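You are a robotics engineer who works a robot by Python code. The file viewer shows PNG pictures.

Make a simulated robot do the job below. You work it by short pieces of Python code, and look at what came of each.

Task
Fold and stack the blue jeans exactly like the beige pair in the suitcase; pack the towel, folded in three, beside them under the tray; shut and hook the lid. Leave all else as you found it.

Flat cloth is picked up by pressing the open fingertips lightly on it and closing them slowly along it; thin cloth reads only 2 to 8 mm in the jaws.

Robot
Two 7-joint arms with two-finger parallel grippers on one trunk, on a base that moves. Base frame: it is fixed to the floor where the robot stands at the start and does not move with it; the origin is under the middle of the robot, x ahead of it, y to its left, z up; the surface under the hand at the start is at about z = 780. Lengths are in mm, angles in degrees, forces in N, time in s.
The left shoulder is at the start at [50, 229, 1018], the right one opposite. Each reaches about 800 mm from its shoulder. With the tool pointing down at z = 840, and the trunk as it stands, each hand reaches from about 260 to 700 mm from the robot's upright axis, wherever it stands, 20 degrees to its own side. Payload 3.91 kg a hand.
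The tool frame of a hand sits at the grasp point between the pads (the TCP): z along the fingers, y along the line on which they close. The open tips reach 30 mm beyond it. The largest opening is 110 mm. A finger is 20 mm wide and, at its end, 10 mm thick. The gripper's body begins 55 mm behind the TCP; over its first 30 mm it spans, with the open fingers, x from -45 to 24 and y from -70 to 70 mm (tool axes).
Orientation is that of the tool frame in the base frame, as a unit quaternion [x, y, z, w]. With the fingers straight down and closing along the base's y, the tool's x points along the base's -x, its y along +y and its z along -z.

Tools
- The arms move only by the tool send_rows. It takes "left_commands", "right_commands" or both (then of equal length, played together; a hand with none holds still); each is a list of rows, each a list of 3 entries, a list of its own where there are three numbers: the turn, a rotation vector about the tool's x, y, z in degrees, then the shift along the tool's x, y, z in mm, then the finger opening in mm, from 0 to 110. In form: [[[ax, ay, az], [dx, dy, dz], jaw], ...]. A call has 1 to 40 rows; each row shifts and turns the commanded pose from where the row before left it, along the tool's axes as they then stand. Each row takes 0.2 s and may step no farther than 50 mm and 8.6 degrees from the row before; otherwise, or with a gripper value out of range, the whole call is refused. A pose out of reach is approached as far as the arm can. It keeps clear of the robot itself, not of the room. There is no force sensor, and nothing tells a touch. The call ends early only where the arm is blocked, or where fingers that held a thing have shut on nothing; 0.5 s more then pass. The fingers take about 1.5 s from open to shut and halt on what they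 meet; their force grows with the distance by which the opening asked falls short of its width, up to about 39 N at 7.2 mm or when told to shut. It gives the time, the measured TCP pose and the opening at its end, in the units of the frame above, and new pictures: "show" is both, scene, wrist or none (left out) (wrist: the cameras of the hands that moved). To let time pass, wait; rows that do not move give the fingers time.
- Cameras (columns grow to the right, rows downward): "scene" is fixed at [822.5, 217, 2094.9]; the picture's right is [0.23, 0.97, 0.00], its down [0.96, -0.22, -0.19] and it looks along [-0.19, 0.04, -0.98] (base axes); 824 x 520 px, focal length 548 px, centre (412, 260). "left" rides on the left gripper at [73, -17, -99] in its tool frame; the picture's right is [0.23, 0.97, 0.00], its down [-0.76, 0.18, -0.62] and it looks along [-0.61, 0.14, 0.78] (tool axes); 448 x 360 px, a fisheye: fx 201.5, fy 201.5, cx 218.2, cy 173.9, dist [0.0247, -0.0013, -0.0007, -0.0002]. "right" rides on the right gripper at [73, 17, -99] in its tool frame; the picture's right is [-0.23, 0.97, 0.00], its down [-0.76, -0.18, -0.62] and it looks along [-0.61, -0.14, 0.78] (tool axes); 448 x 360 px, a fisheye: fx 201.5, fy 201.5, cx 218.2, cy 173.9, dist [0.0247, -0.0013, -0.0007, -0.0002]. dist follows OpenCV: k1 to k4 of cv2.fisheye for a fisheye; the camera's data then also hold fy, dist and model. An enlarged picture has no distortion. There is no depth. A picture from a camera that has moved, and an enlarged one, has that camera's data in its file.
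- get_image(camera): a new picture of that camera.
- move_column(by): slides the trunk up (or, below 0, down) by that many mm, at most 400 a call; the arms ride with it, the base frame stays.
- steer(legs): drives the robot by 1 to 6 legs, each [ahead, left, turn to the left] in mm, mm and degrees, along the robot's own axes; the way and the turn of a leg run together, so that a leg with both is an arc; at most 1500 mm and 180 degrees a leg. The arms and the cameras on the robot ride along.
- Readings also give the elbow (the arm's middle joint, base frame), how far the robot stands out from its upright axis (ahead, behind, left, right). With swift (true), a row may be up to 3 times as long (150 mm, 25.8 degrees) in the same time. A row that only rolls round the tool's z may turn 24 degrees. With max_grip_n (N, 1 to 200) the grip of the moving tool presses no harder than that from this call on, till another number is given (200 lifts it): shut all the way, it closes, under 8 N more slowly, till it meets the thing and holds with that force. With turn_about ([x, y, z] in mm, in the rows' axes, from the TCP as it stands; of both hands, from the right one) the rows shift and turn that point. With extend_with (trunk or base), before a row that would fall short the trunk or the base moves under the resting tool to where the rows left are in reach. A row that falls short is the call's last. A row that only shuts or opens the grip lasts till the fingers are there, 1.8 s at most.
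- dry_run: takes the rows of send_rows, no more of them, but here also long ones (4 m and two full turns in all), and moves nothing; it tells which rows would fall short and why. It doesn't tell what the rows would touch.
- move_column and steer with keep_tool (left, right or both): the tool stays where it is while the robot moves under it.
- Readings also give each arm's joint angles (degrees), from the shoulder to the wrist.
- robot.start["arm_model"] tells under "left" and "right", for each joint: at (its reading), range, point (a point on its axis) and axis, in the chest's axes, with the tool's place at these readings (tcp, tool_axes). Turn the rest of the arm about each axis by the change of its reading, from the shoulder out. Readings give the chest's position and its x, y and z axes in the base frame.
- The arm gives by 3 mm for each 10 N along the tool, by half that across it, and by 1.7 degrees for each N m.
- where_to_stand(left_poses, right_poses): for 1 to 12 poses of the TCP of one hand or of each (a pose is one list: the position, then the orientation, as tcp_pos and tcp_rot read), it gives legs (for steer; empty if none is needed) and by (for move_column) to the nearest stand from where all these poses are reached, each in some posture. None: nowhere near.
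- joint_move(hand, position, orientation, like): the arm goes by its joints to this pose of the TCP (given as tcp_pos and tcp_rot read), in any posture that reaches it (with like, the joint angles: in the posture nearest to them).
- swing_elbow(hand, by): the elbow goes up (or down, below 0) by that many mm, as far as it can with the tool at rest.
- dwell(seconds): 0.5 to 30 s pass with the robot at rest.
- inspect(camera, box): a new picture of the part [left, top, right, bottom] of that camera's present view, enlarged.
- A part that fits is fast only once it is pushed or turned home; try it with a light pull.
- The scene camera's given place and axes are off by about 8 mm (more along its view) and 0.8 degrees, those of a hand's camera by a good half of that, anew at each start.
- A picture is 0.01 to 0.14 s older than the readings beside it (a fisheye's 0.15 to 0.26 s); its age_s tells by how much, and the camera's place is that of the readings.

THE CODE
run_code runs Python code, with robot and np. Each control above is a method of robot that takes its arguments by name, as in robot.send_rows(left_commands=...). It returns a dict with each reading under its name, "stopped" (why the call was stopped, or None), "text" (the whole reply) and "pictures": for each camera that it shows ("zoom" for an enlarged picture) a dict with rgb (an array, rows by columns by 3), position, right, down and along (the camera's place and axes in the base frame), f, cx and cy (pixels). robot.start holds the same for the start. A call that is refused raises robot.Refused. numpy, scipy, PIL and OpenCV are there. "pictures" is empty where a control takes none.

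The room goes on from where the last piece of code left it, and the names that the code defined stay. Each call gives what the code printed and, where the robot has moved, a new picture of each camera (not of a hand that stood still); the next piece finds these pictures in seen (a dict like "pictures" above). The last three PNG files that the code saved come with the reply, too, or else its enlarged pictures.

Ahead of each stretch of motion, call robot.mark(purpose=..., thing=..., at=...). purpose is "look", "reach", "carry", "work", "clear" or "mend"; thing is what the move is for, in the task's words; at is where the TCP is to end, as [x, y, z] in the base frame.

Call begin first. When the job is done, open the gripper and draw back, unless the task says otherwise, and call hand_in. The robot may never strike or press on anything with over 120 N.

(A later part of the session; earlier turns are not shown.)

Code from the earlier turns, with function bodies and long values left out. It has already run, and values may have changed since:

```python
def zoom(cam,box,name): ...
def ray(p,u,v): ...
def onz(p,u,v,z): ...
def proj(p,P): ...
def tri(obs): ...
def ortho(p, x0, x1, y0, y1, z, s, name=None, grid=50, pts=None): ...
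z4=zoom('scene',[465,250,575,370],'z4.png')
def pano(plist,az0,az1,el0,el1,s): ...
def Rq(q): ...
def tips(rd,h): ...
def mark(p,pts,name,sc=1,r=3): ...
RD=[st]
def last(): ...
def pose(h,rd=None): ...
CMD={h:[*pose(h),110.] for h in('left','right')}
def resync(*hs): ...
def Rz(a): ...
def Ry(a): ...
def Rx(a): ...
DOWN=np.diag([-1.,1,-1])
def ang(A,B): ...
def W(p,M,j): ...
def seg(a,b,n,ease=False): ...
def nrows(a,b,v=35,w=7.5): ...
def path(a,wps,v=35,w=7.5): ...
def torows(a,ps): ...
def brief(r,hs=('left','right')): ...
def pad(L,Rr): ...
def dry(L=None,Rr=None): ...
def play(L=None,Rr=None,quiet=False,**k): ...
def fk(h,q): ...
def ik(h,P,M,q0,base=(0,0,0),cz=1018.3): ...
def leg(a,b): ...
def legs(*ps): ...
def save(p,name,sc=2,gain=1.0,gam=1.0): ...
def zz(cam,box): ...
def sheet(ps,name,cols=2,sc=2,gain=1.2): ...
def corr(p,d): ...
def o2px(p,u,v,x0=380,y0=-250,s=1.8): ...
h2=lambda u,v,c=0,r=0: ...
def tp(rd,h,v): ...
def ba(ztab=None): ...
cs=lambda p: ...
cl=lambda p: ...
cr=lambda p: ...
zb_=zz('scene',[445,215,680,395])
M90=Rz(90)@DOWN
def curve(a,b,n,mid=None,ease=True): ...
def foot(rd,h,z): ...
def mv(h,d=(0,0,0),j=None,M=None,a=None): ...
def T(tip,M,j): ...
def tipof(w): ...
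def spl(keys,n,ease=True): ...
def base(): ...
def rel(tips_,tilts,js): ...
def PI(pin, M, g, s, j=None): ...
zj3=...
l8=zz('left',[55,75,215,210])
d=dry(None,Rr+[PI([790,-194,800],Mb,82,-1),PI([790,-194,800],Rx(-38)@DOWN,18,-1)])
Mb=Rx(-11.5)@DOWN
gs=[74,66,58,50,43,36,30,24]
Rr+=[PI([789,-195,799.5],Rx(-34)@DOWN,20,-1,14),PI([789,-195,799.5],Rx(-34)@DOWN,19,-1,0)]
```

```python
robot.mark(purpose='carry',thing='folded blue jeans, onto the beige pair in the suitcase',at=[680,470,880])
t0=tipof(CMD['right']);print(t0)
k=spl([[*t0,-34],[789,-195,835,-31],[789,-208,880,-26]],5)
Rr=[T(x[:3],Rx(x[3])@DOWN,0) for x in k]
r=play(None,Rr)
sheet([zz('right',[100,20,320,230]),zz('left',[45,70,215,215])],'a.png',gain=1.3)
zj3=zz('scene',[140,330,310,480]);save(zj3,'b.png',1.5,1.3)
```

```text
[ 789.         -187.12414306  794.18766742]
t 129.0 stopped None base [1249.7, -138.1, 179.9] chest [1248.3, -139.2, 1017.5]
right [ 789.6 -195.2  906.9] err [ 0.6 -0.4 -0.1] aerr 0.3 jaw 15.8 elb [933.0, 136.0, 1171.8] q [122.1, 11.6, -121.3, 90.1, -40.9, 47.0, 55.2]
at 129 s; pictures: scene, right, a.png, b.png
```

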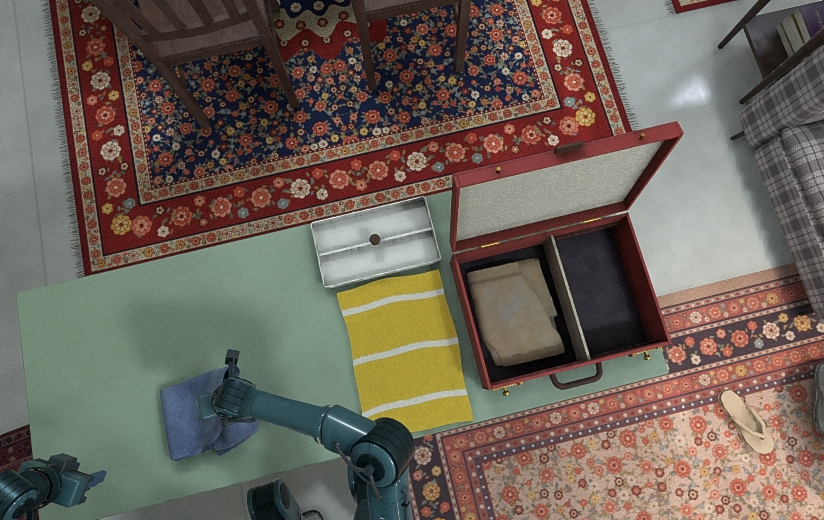

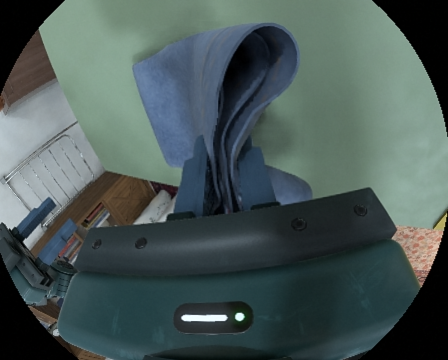

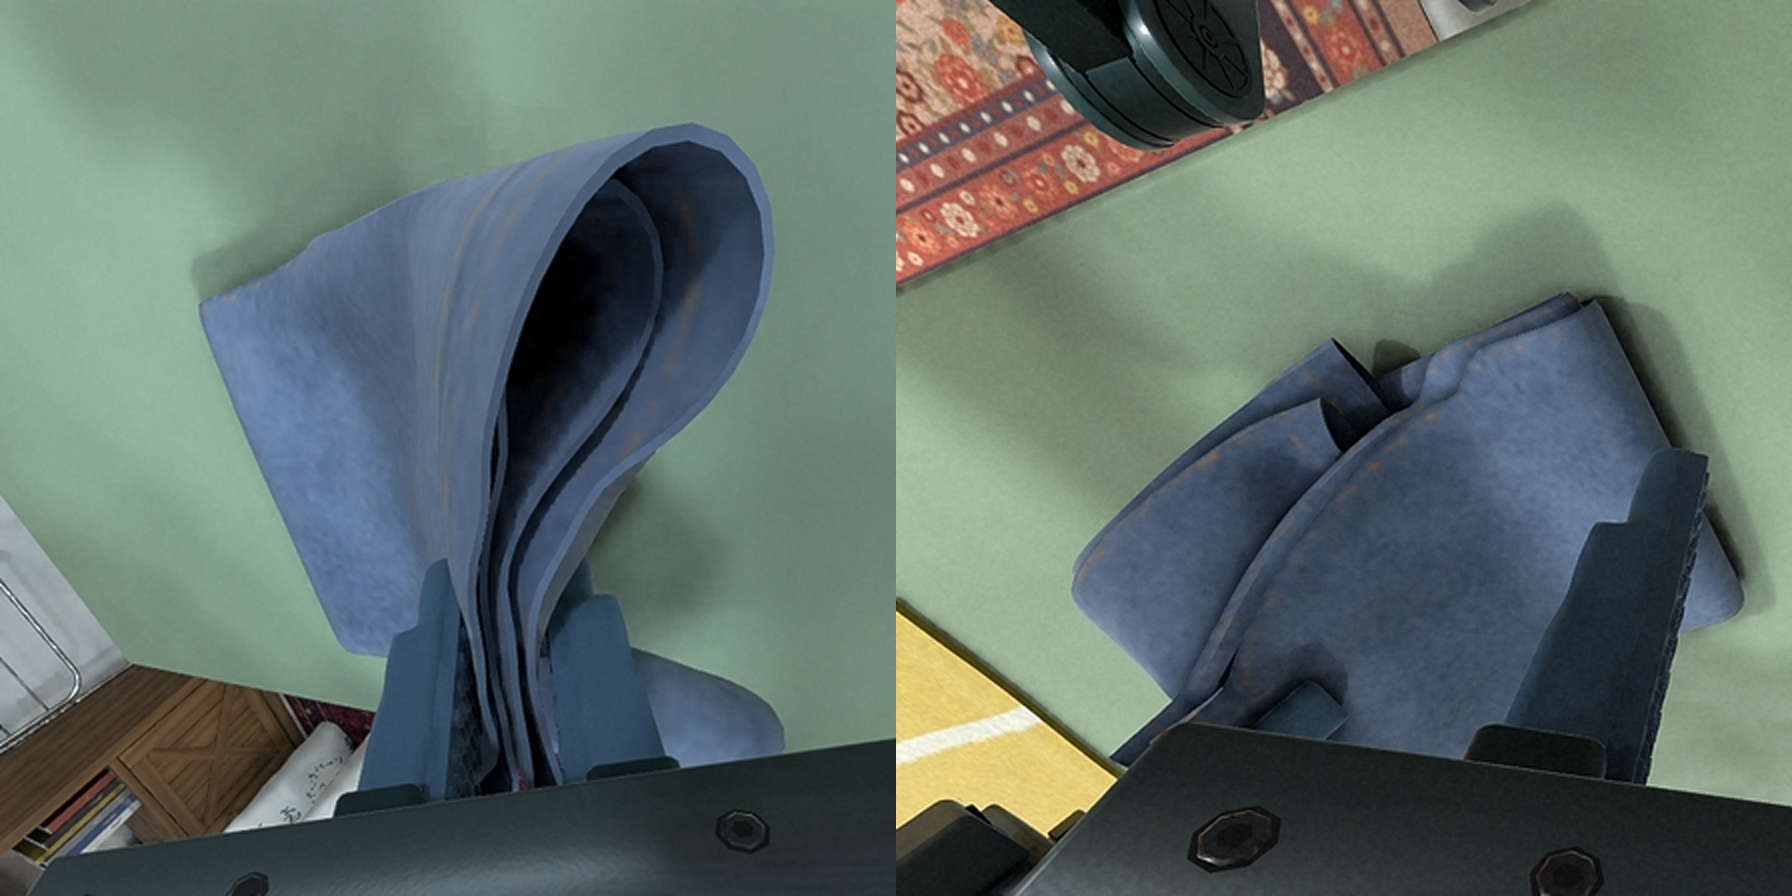

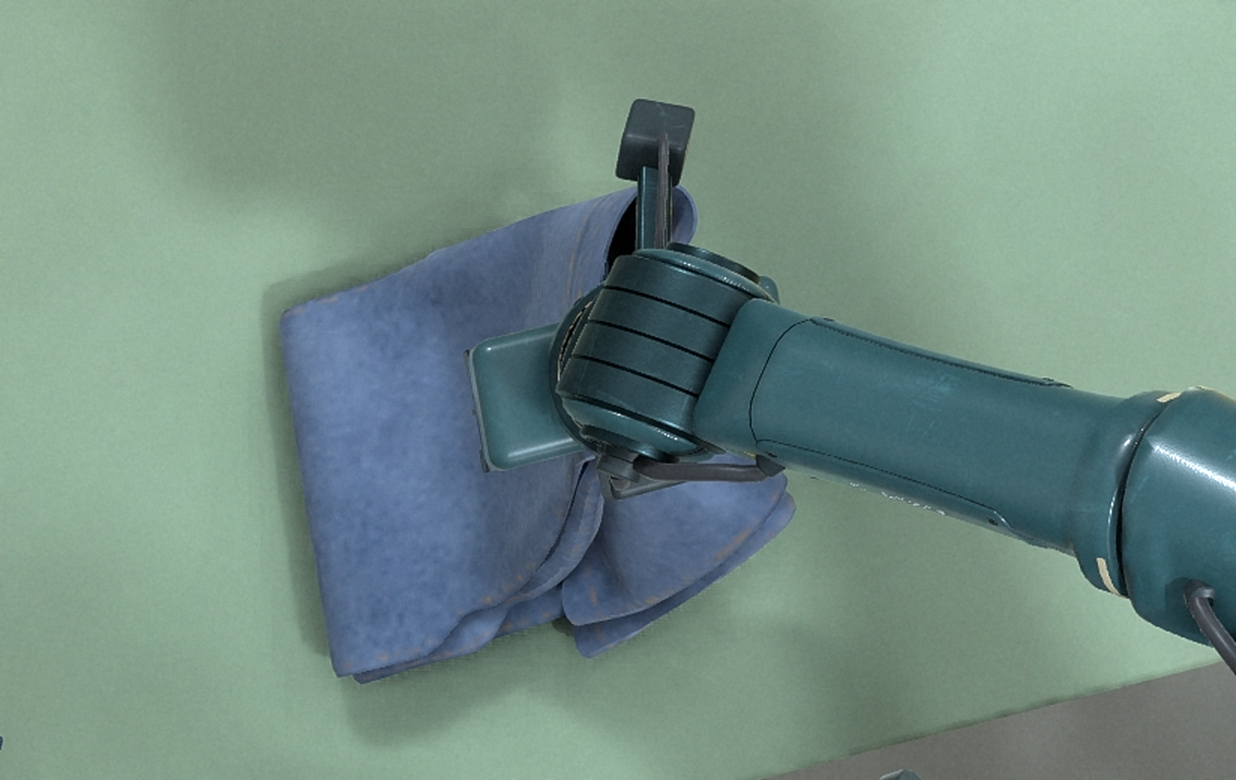

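```python
t0=tipof(CMD['right'])
k=spl([[*t0,-26,0],[789,-222,940,-17,0],[790,-225,992,-7,2],[800,-150,1018,0,22],[820,-20,1020,0,60],[835,100,1020,0,90]],22)
Rr=[T(x[:3],Rz(x[4])@Rx(x[3])@DOWN,0) for x in k]
d=dry(None,Rr)
if 'every row is in reach' in d['text']:
    r=play(None,Rr)
    r=robot.move_column(by=120);RD.append(r);resync();brief(r)
    sheet([zz('right',[100,20,320,230])],'a.png',cols=1,gain=1.3)
```

```text
every row is in reach
Traceback (most recent call last):
  File "code48", line 6, in <module>
    r=play(None,Rr)
  File "code8", line 54, in play
    r=robot.send_rows(**kw); RD.append(r)
Refused: row 14 steps farther than a row can; nothing moved
at 129 s; pictures: scene
```

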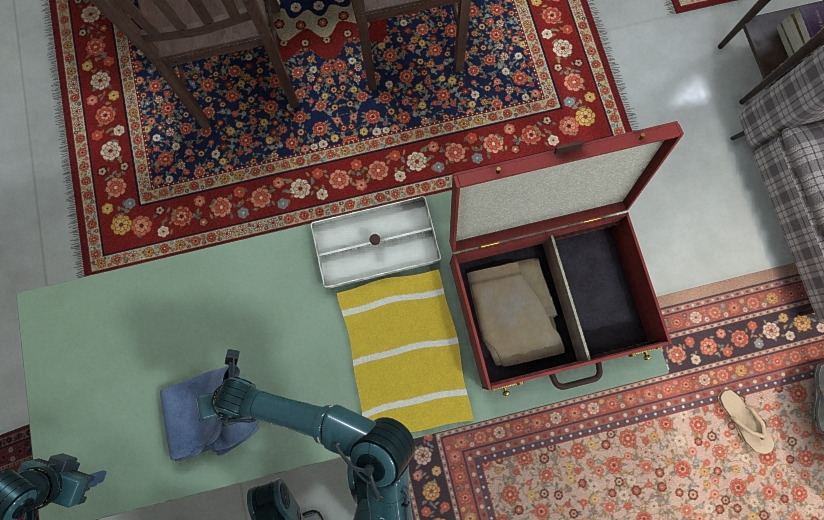

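```python
k=spl([[*t0,-26,0],[789,-222,945,-17,0],[790,-222,1002,-7,3],[800,-140,1035,0,28],[820,-15,1048,0,62],[835,100,1050,0,90]],29)
Rr=[T(x[:3],Rz(x[4])@Rx(x[3])@DOWN,0) for x in k]
d=dry(None,Rr)
if 'every row is in reach' in d['text']:
    r=play(None,Rr)
    r=robot.move_column(by=100);RD.append(r);resync();brief(r)
    sheet([zz('right',[100,20,320,230])],'a.png',cols=1,gain=1.3)
```

```text
every row is in reach
t 135.4 stopped None base [1249.7, -138.1, 179.9] chest [1248.2, -138.9, 1017.3]
right [ 835.2   99.7 1080.6] err [ 0.2 -0.3  0.6] aerr 0.1 jaw 14.6 elb [1041.0, 300.9, 1183.0] q [138.2, 46.2, -108.5, 94.8, -56.2, 104.7, -42.4]
t 137.5 stopped None base [1249.7, -138.1, 179.9] chest [1247.8, -139.0, 1116.6]
left [ 859.7 -450.  1099.5] err [0. 0. 0.] aerr 0.0 jaw 45.6 elb [1073.1, -640.9, 1197.1] q [123.9, 65.0, -98.3, 108.6, 111.0, -106.7, 15.5]
right [ 834.8  100.1 1179.7] err [0. 0. 0.] aerr 0.0 jaw 14.6 elb [1041.0, 300.1, 1282.0] q [138.2, 46.2, -108.4, 94.7, -56.2, 104.8, -42.4]
at 138 s; pictures: scene, right, left, a.png
```

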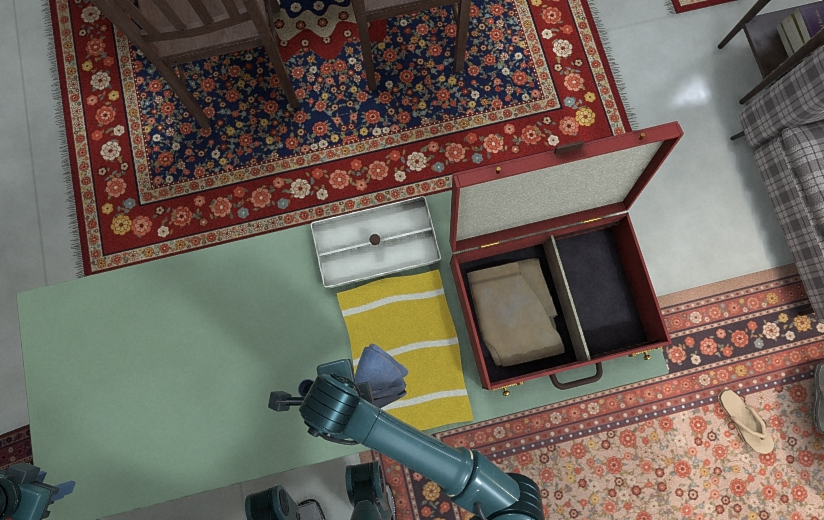

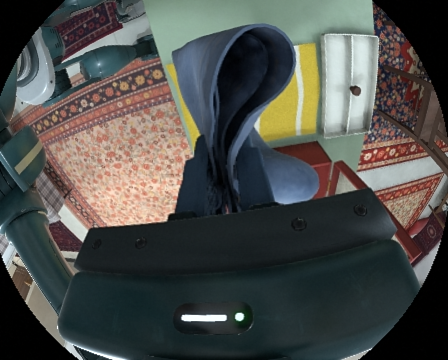

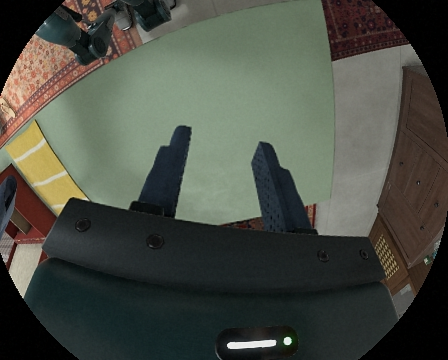

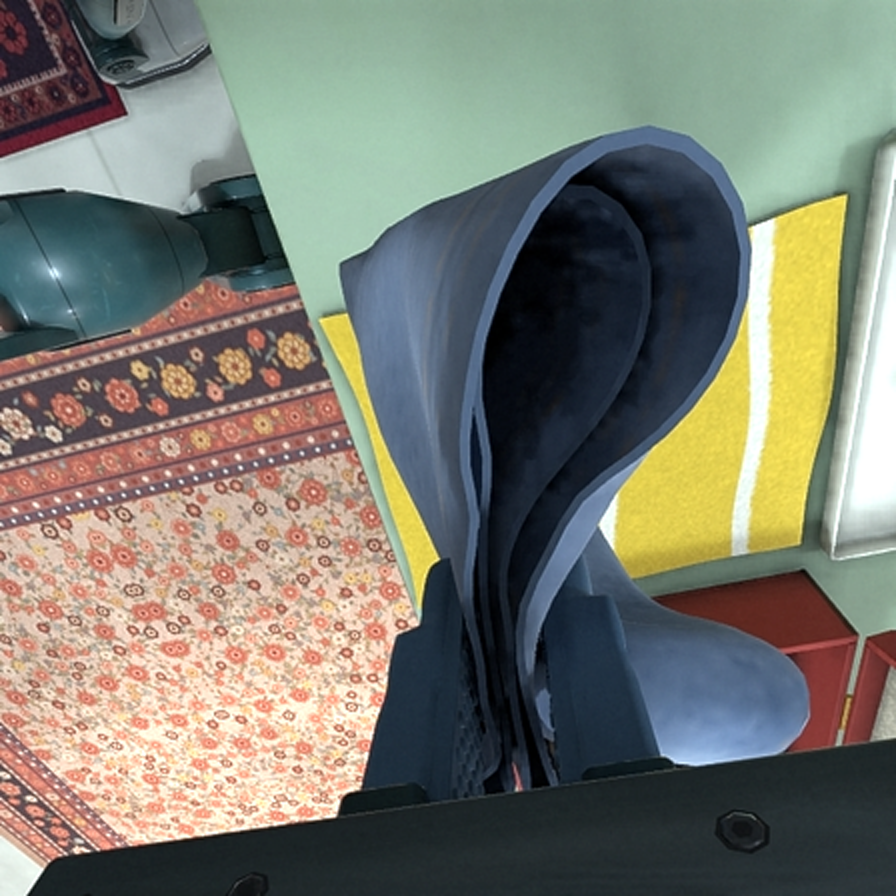

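```python
zs9=zz('scene',[320,330,440,420]);save(zs9,'a.png',1.5,1.4)
zl9=zz('left',[0,150,40,240]);save(zl9,'b.png',2,1.5)
print({k:np.round(v,2) for k,v in zl9.items() if k!='rgb'})
```

```text
{'position': array([ 931.7, -472.4, 1198.4]), 'right': array([-0.29, -0.96,  0.  ]), 'down': array([-0.75,  0.23,  0.62]), 'along': array([-0.6 ,  0.18, -0.78]), 'f': np.float64(583.1), 'cx': np.float64(1121.9), 'cy': np.float64(113.9), 'age_s': np.float64(0.19)}
at 138 s; pictures: a.png, b.png
```

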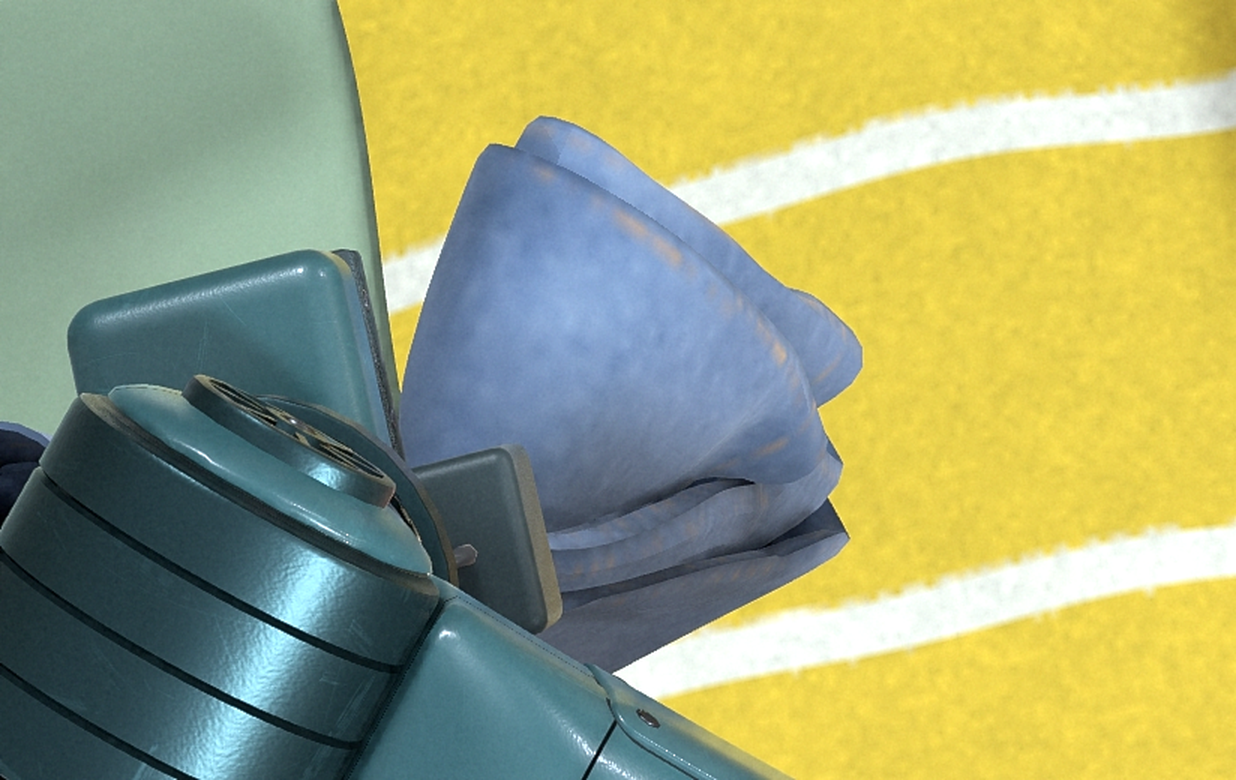

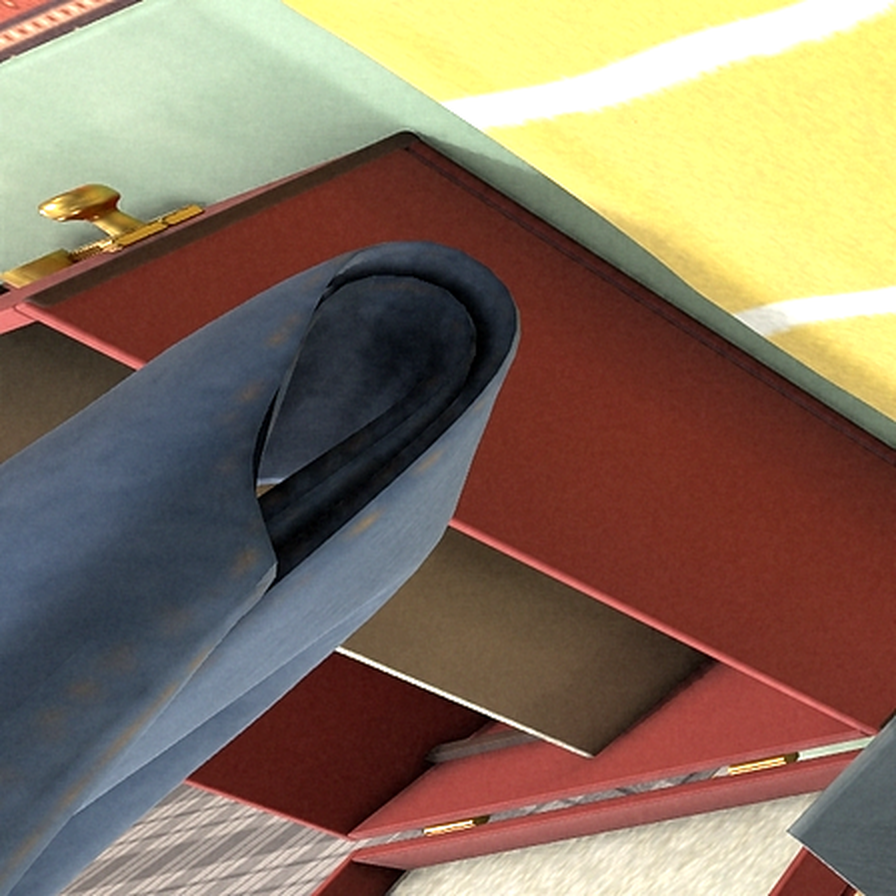

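```python
def ony(p,u,v,y):
    o,d=ray(p,u,v);return o+d*(y-o[1])/d[1]
def onx(p,u,v,x):
    o,d=ray(p,u,v);return o+d*(x-o[0])/d[0]
p=cl(zl9)
for y in(15,30):
    print([ony(p,u/2,v/2,y).round() for u,v in((430,242),(470,262),(515,310),(335,262),(275,565))])
Rn=cr(seen['right'])
print(tri([(p,470/2,262/2),(Rn,172,52)]))
for z in(950,):
    print([onz(cs(zs9),u/1.5,v/1.5,z).round() for u,v in((848,538),(843,465))])
print(tri([(cs(zs9),490/1.5,146/1.5),(Rn,317,178)]))
print(tipof(CMD['right']))
```

```text
[array([890.,  15., 976.]), array([882.,  15., 975.]), array([869.,  15., 979.]), array([895.,  15., 989.]), array([ 850.,   15., 1043.])]
[array([888.,  30., 969.]), array([881.,  30., 968.]), array([867.,  30., 972.]), array([893.,  30., 983.]), array([ 848.,   30., 1039.])]
(array([886.01836868,  30.88095782, 969.61905116]), [5.6, 5.6])
[array([858., 188., 950.]), array([841., 190., 950.])]
(array([ 761.75120408,  142.8559403 , 1162.90815465]), [0.8, 0.8])
[ 834.8  100.1 1149.7]
at 138 s; pictures: none, as the robot has not moved
```

```python
r=robot.steer(legs=legs((1225,222,180)));RD.append(r);resync();brief(r);print(r['text'][-120:])
zs9=zz('scene',[450,240,640,400]);save(zs9,'a.png',2,1.4)
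zl9=zz('left',[0,150,40,240]);zr9=zz('right',[130,10,330,210]);sheet([zl9,zr9],'b.png',gain=1.4)
```

```text
t 142.0 stopped None base [1220.1, 229.7, 180.1] chest [1222.5, 227.9, 1116.5]
left [ 834.3  -82.8 1100.5] err [0. 0. 0.] aerr 0.0 jaw 45.6 elb [1047.1, -273.8, 1197.0] q [123.9, 65.0, -98.2, 108.5, 111.0, -106.7, 15.5]
right [ 809.7  466.9 1180.1] err [0. 0. 0.] aerr 0.0 jaw 14.6 elb [1016.0, 666.9, 1283.0] q [138.2, 46.2, -108.4, 94.7, -56.2, 104.8, -42.3]
position: [1222.5, 227.9, 1116.5]
chest axes: [[-1.0, 0.0003, -0.0004], [-0.0003, -1.0, 0.0009], [-0.0004, 0.0009, 1.0]]
at 144 s; pictures: scene, right, left, a.png, b.png
```

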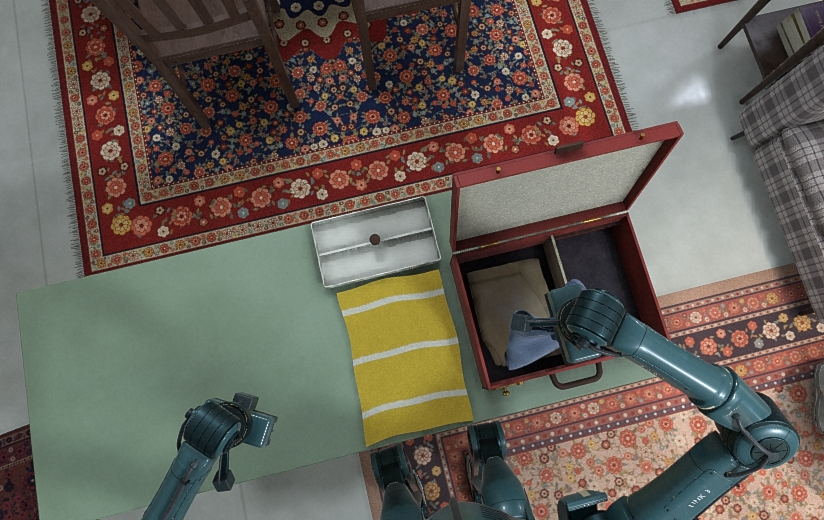

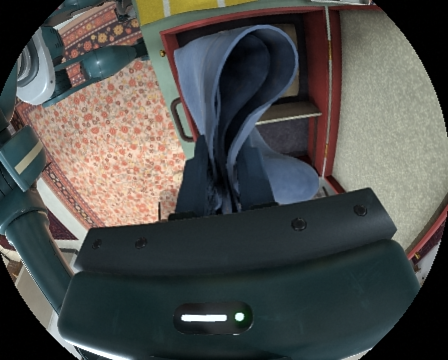

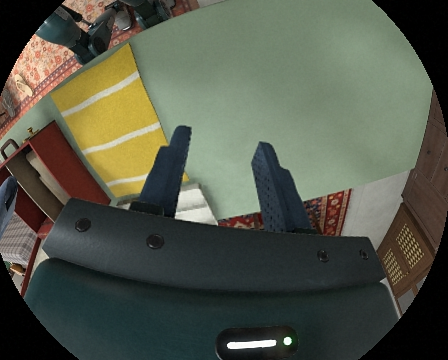

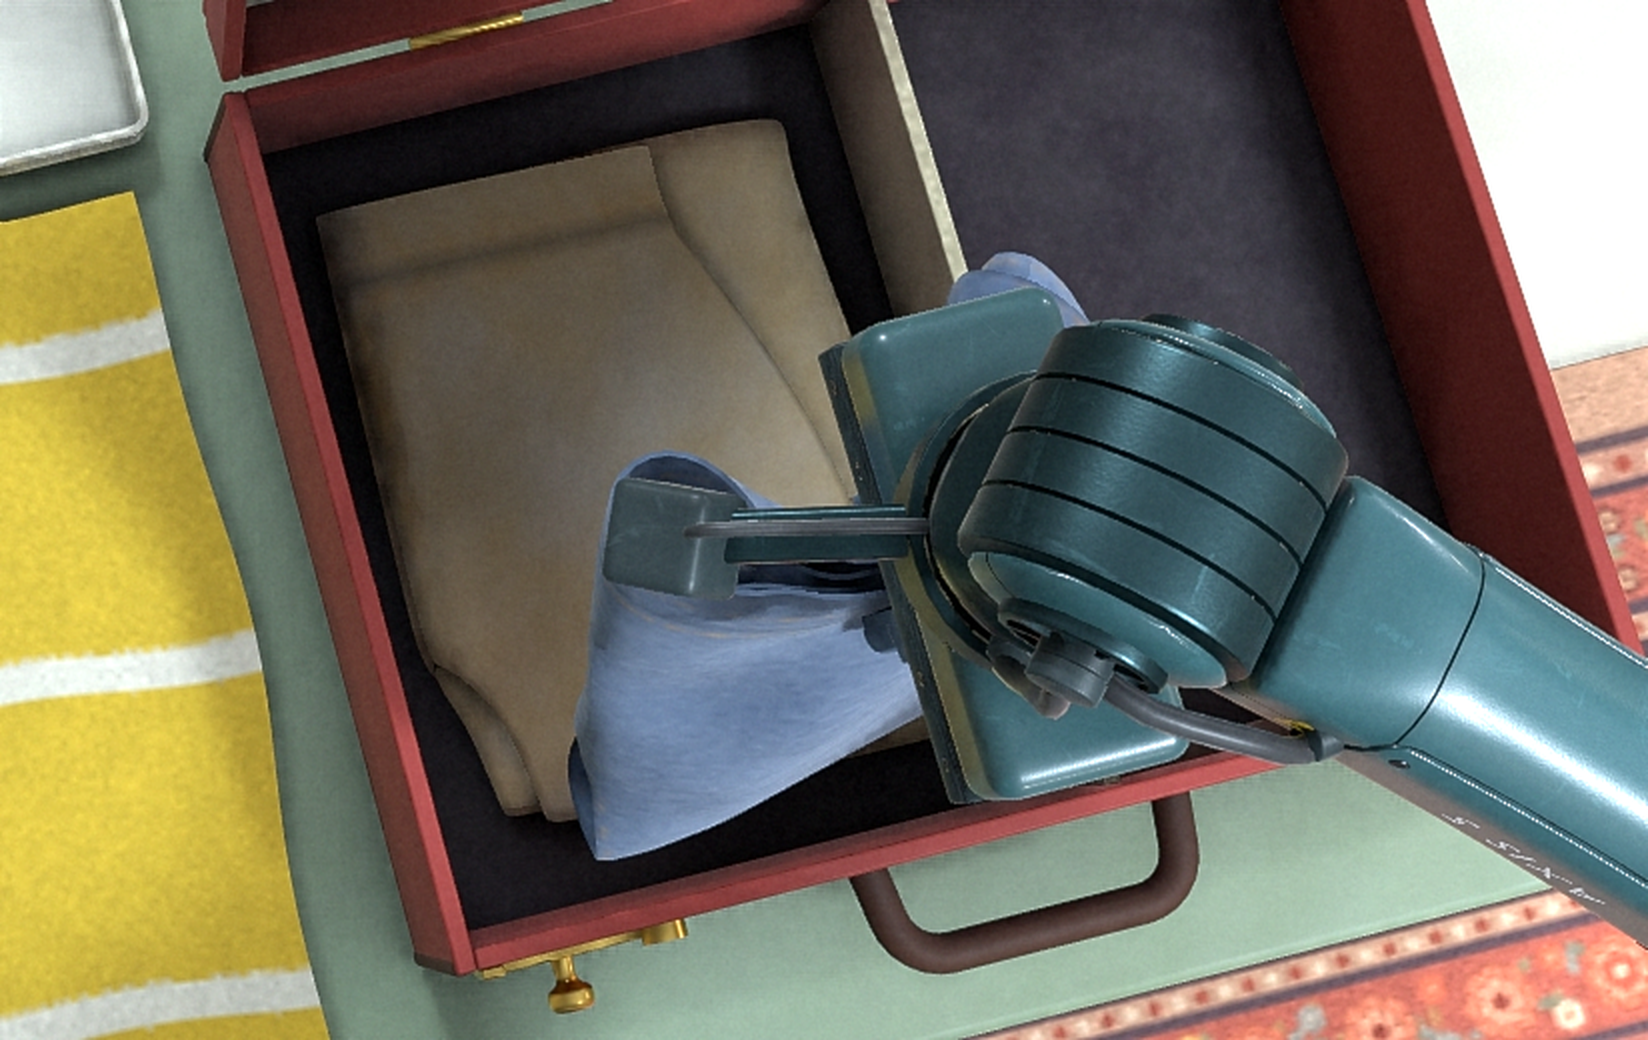

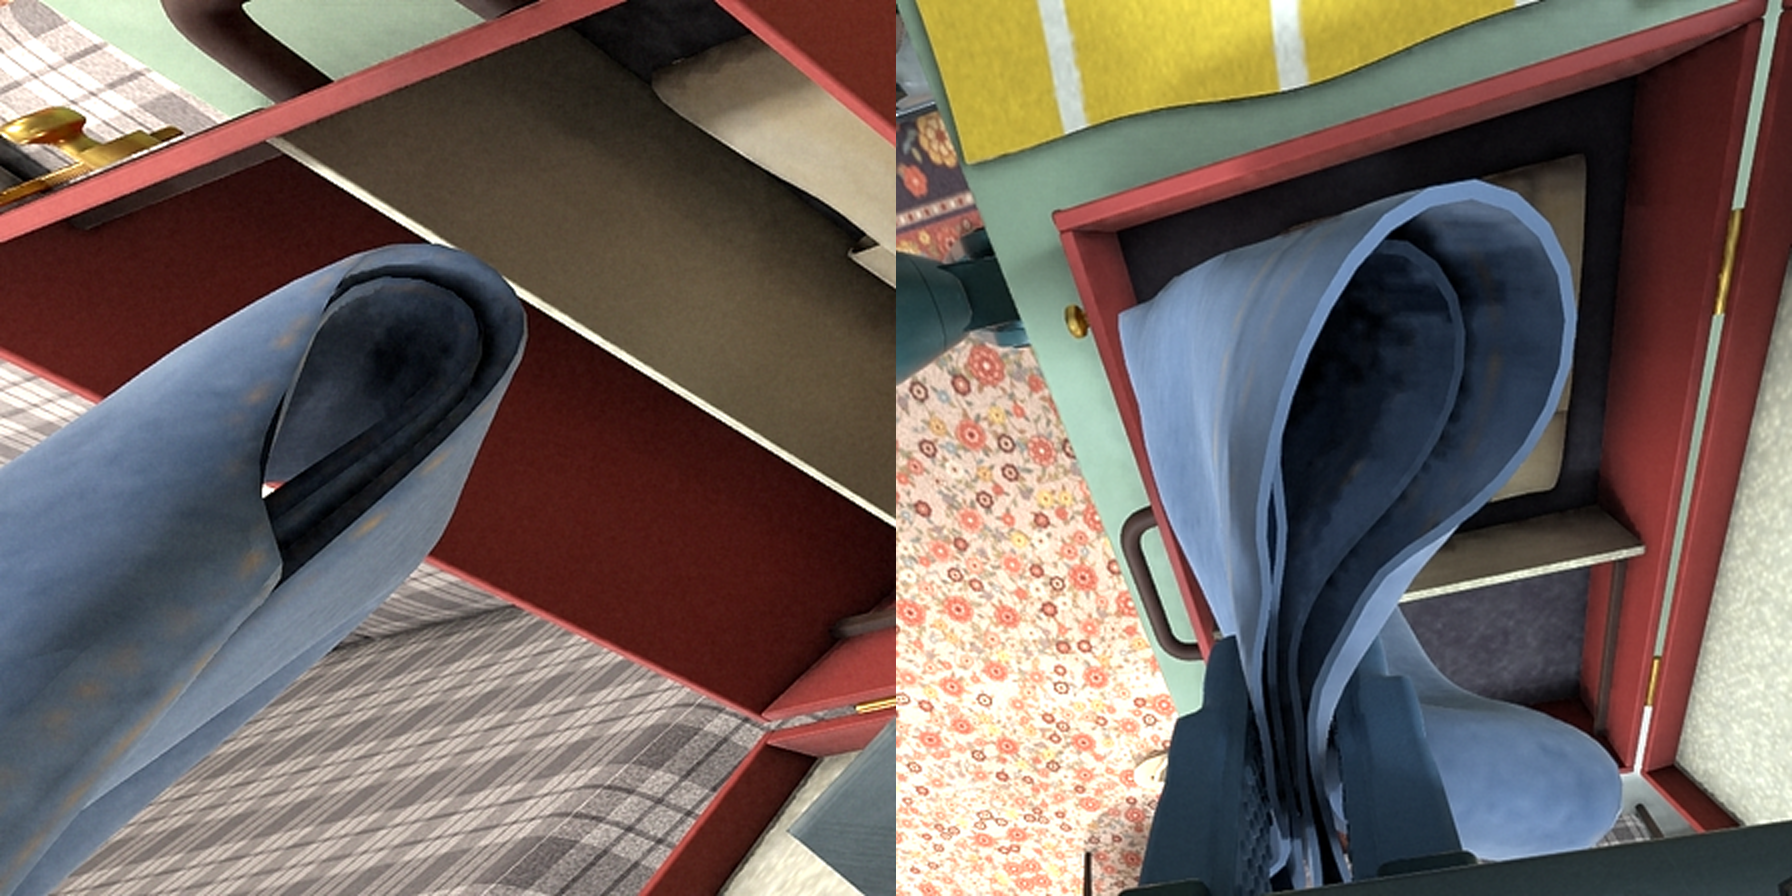

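```python
print('corner',tri([(cs(zs9),600/2,858/2),(cl(zl9),335/2,265/2),(cr(zr9),*h2(1120,315,1))]))
print('beige waist corner',tri([(cs(zs9),317/2,216/2),(cr(zr9),*h2(1585,153,1))]))
print('beige fold corner',tri([(cs(z4),1210/2,882/2),(cl(zl9),*h2(653,80))]))
print('beige hem',tri([(cs(z4),1148/2,568/2),(cl(zl9),*h2(850,252))]))
pb=cs(zb_)
dv=proj(pb,[570+102/3,340+742/3,897])
print('divider top back',tri([(pb,*dv),(cr(zr9),*h2(1643,549,1))]))
dv=proj(pb,[570+958/3,340+738/3,897])
print('divider top front',tri([(pb,*dv),(cl(zl9),*h2(272,140))]))
dv=proj(pb,[570+116/3,340+1220/3,897])
print('ledge back end',tri([(pb,*dv),(cl(zl9),*h2(835,624))]))
dv=proj(pb,[570+938/3,340+1214/3,897])
print('ledge front end',tri([(pb,*dv),(cl(zl9),*h2(78,222))]))
print('floor corner',tri([(cs(zs9),263/2,154/2),(cr(zr9),*h2(1637,76,1))]))
print('rim front corner',tri([(cs(zs9),462/2,974/2),(cr(zr9),*h2(1055,212,1))]))
print([onz(cs(zs9),u/2,v/2,985).round() for u,v in((600,858),(750,792),(918,715))])
```

```text
corner (array([865.62150051, 398.53162019, 981.45352432]), [3.6, 2.0, 5.6])
beige waist corner (array([631.70323895, 388.56883703, 827.3408236 ]), [0.1, 0.1])
beige fold corner (array([862.8820214 , 562.78342894, 808.62841488]), [0.1, 0.1])
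beige hem (array([777.97108362, 569.9477964 , 812.96721524]), [0.5, 0.5])
divider top back (array([599.35610472, 593.32984702, 874.01397054]), [1.2, 1.2])
divider top front (array([891.11704298, 591.88090839, 878.08393926]), [0.6, 0.6])
ledge back end (array([603.58795489, 767.74432573, 851.31521571]), [3.0, 3.0])
ledge front end (array([886.95146365, 763.63801815, 854.24343771]), [2.0, 2.0])
floor corner (array([609.7080166 , 370.14356776, 838.10998198]), [4.8, 4.8])
rim front corner (array([895.29353074, 356.9358165 , 898.37508008]), [3.4, 3.4])
[array([869., 399., 985.]), array([861., 449., 985.]), array([851., 506., 985.])]
at 144 s; pictures: none, as the robot has not moved
```

```python
t0=tipof(CMD['right'])
k1=spl([[*t0,90,0],[828,469,1085,84,0],[835,469,1015,82,0]],7)
k2=spl([[835,469,1015,82,0],[822,469,987,83,0],[790,469,957,86,-3],[745,469,918,89,-6],[708,469,878,90,-8],[688,469,850,90,-8]],14)
Rr=[T(x[:3],Ry(x[4])@Rz(x[3])@DOWN,0) for x in np.vstack([k1,k2])]
d=dry(None,Rr)
if 'every row is in reach' in d['text']:
    r=play(None,Rr)
    zs9=zz('scene',[450,240,640,400]);save(zs9,'a.png',2,1.4)
    sheet([zz('right',[60,0,330,230])],'b.png',cols=1,gain=1.4)
```

```text
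every row is in reach
t 148.8 stopped None base [1220.2, 229.3, 180.1] chest [1223.0, 226.9, 1117.2]
right [684.7 468.4 880.4] err [ 0.9 -0.6  0.7] aerr 0.2 jaw 14.6 elb [906.9, 610.7, 1158.0] q [100.8, 33.2, -118.9, 72.0, -69.1, 78.2, -57.4]
at 149 s; pictures: scene, right, a.png, b.png
```

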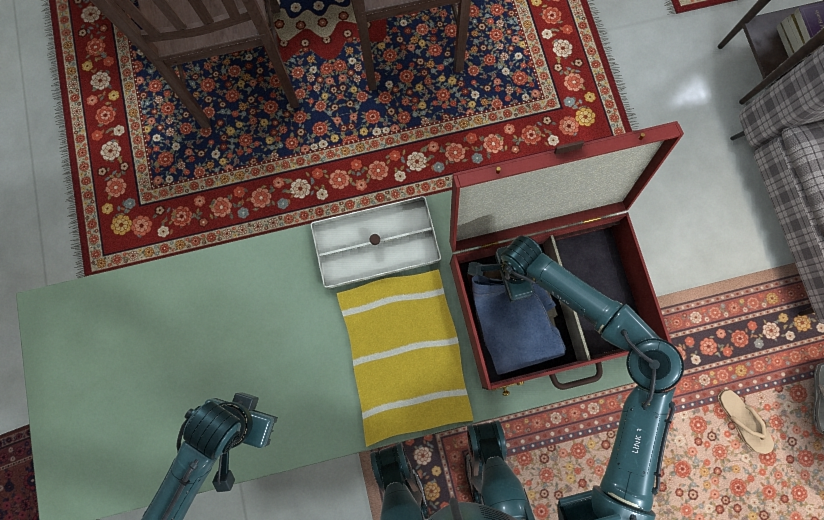

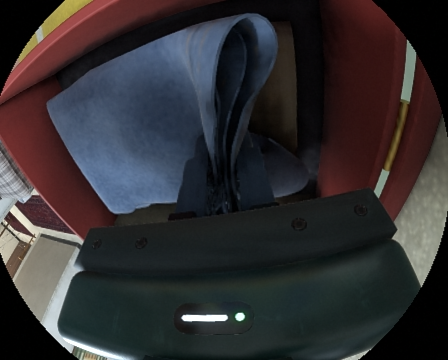

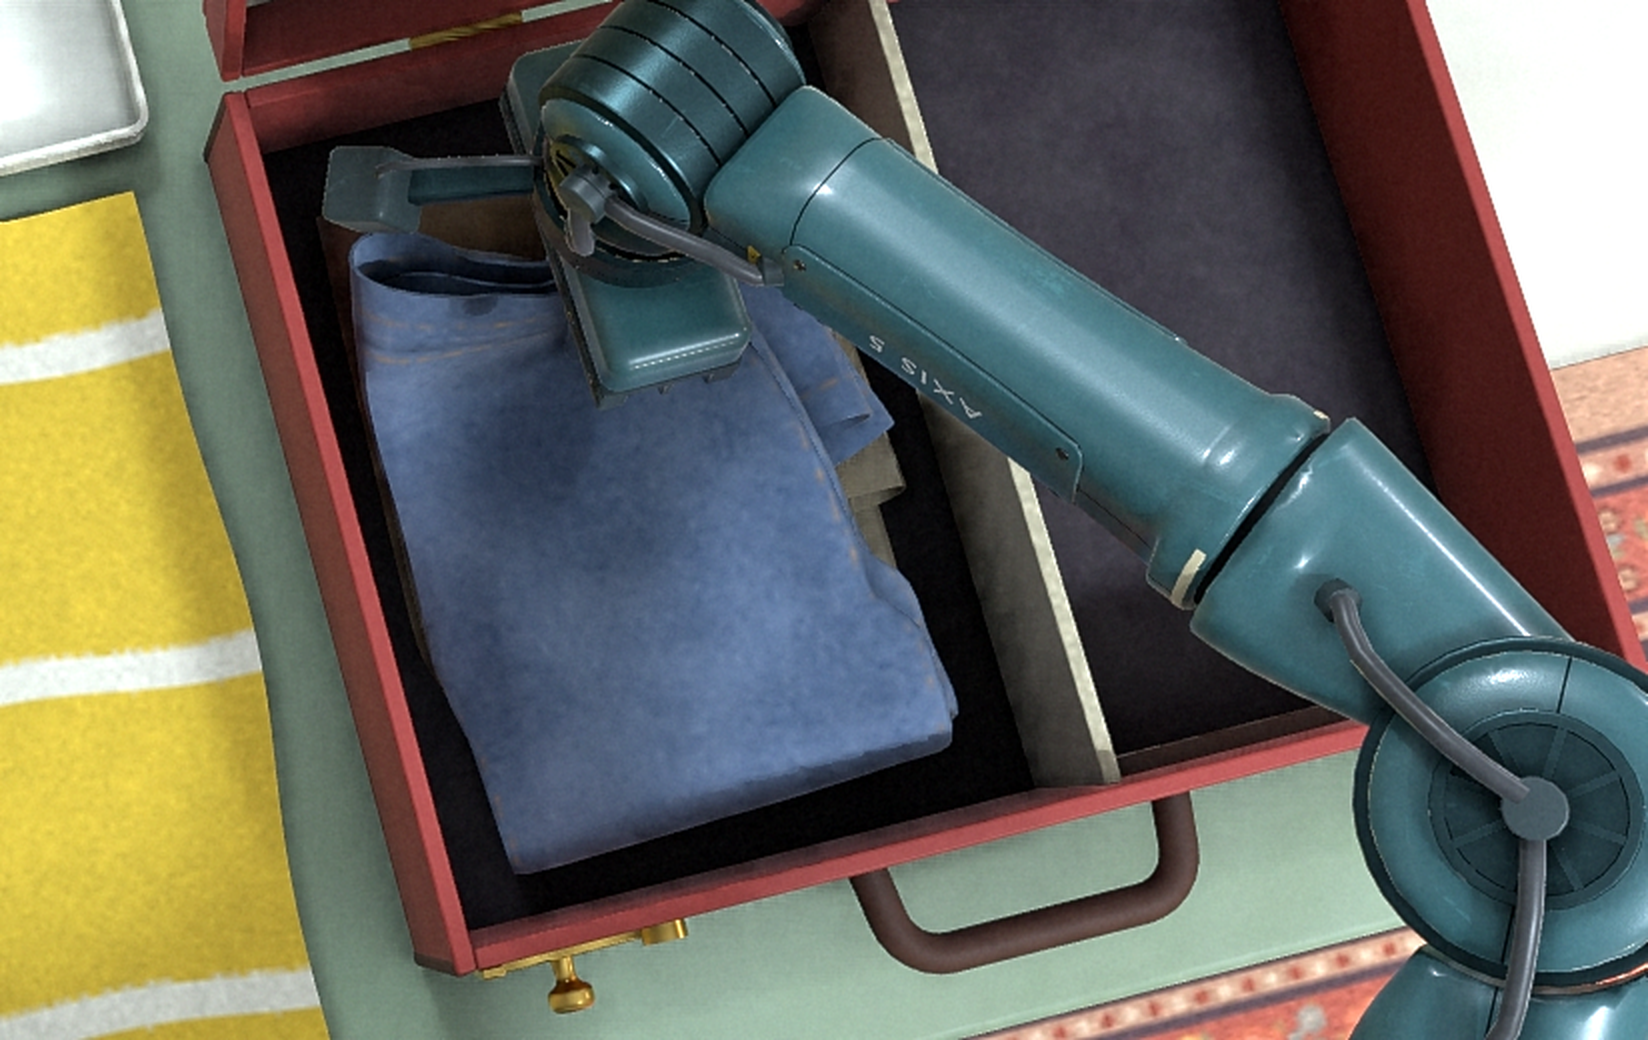

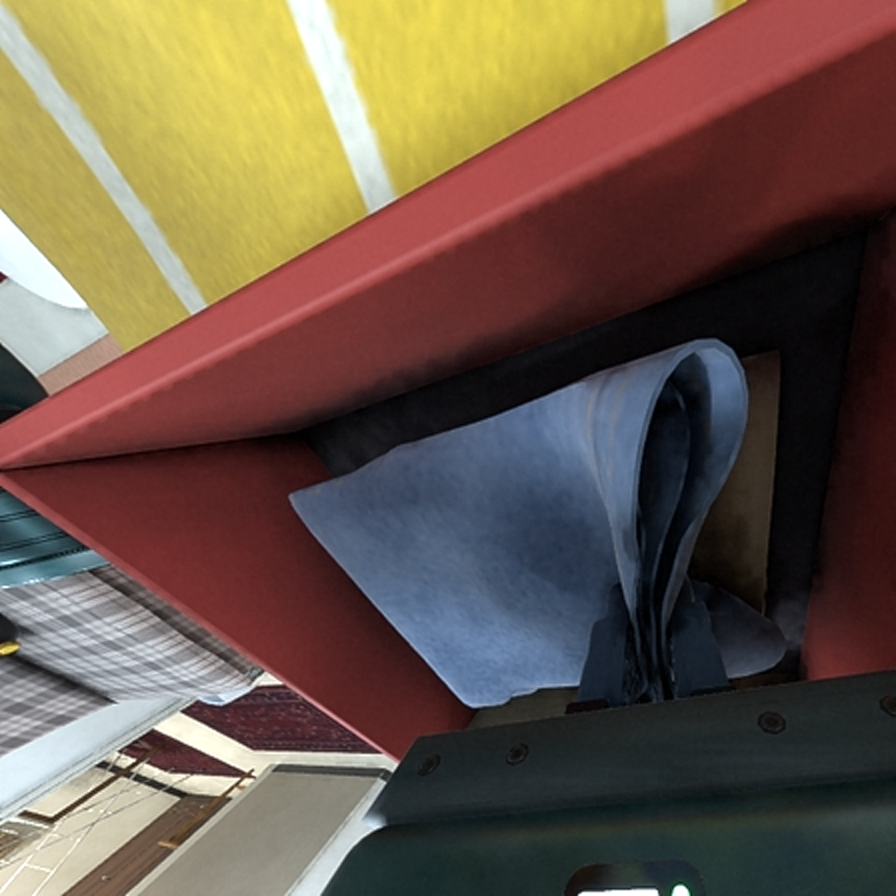

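```python
p=cs(zs9);p['rgb']=np.clip(p['rgb']*1.5,0,255).astype(np.uint8)
ortho(p,590,910,350,620,845,3.5,'a.png',grid=20,pts=[[632,388,0],[635,512,0],[862,563,0],[858,409,0],[778,570,0],[799,388,0],[638,565,0]])
print([onz(p,u/2,v/2,845).round() for u,v in((518,872),(950,740),(893,425),(440,680),(358,245))])
```

```text
[array([873., 394., 845.]), array([866., 551., 845.]), array([756., 564., 845.]), array([803., 385., 845.]), array([648., 398., 845.])]
at 149 s; pictures: a.png
```

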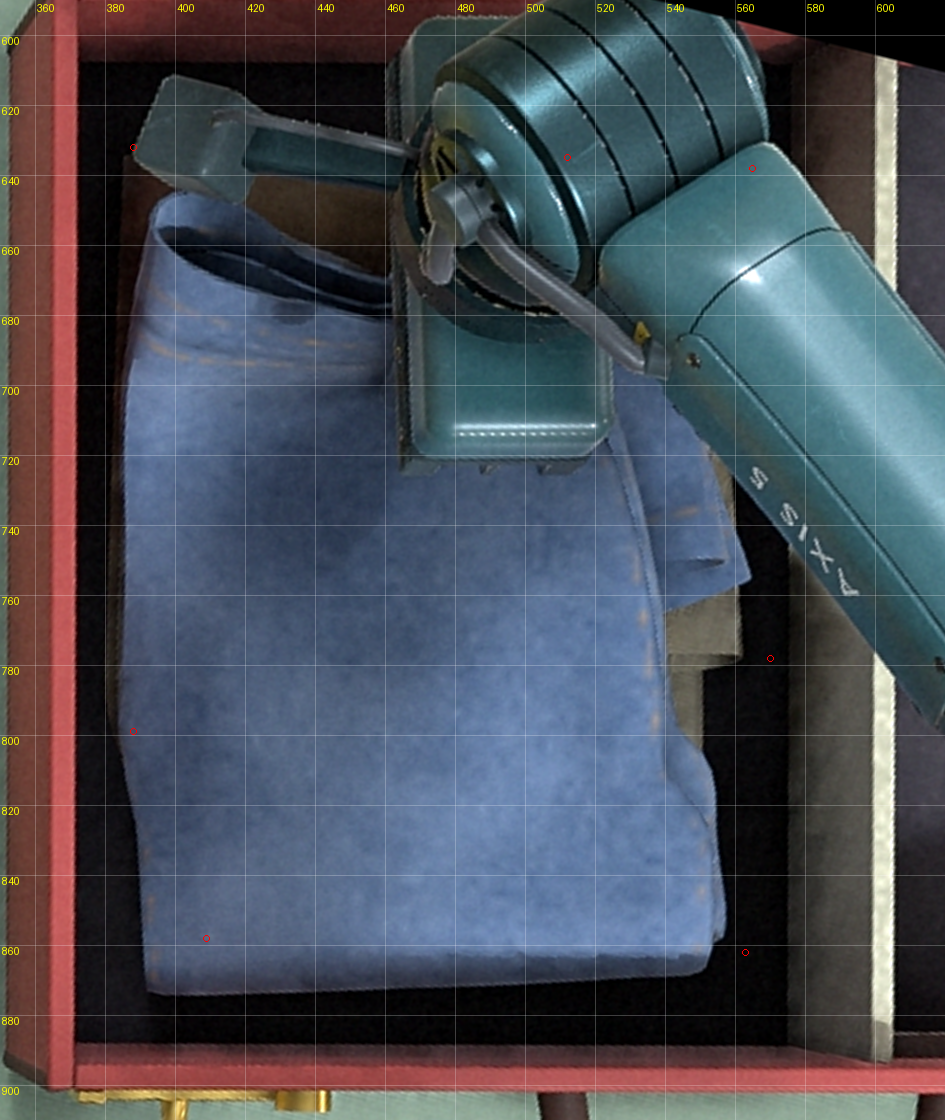

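```python
Mp=lambda a:Ry(a)@M90
# tool +y points to -x: the finger on the cloth's top side is at tool -y
pin=np.array([693,473,843.])
Rr=[PI(pin+[1,-2,4],Mp(-8),15,-1,0),PI(pin,Mp(-8),15,-1,0)]
Rr+=[PI(pin+[0,0,dz],Mp(a),g,-1) for g,a,dz in((26,-7,0),(40,-6,1),(54,-4,2),(66,-3,4))]
Rr+=[PI(pin+d_,Mp(a),70,-1) for d_,a in(([-3,0,12],-2),([-5,0,30],0),([-3,0,55],0),([4,0,85],0))]
robot.mark(purpose='clear',thing='blue jeans in the suitcase',at=[760,330,1010])
Rr+=curve(Rr[-1],W([780,310,1010],M90,45),7,[0,15,20])
d=dry(None,Rr)
if 'every row is in reach' in d['text']:
    r=play(None,Rr)
    zs9=zz('scene',[450,240,640,400]);save(zs9,'b.png',2,1.4)
```

```text
every row is in reach
t 152.9 stopped None base [1220.2, 229.3, 180.1] chest [1222.9, 227.0, 1116.1]
right [ 781.3  309.2 1009.9] err [ 1.3 -0.8 -0.1] aerr 0.3 jaw 44.6 elb [918.1, 570.9, 1251.1] q [119.4, 25.2, -111.9, 99.1, -65.0, 78.7, -23.9]
at 153 s; pictures: scene, right, b.png
```

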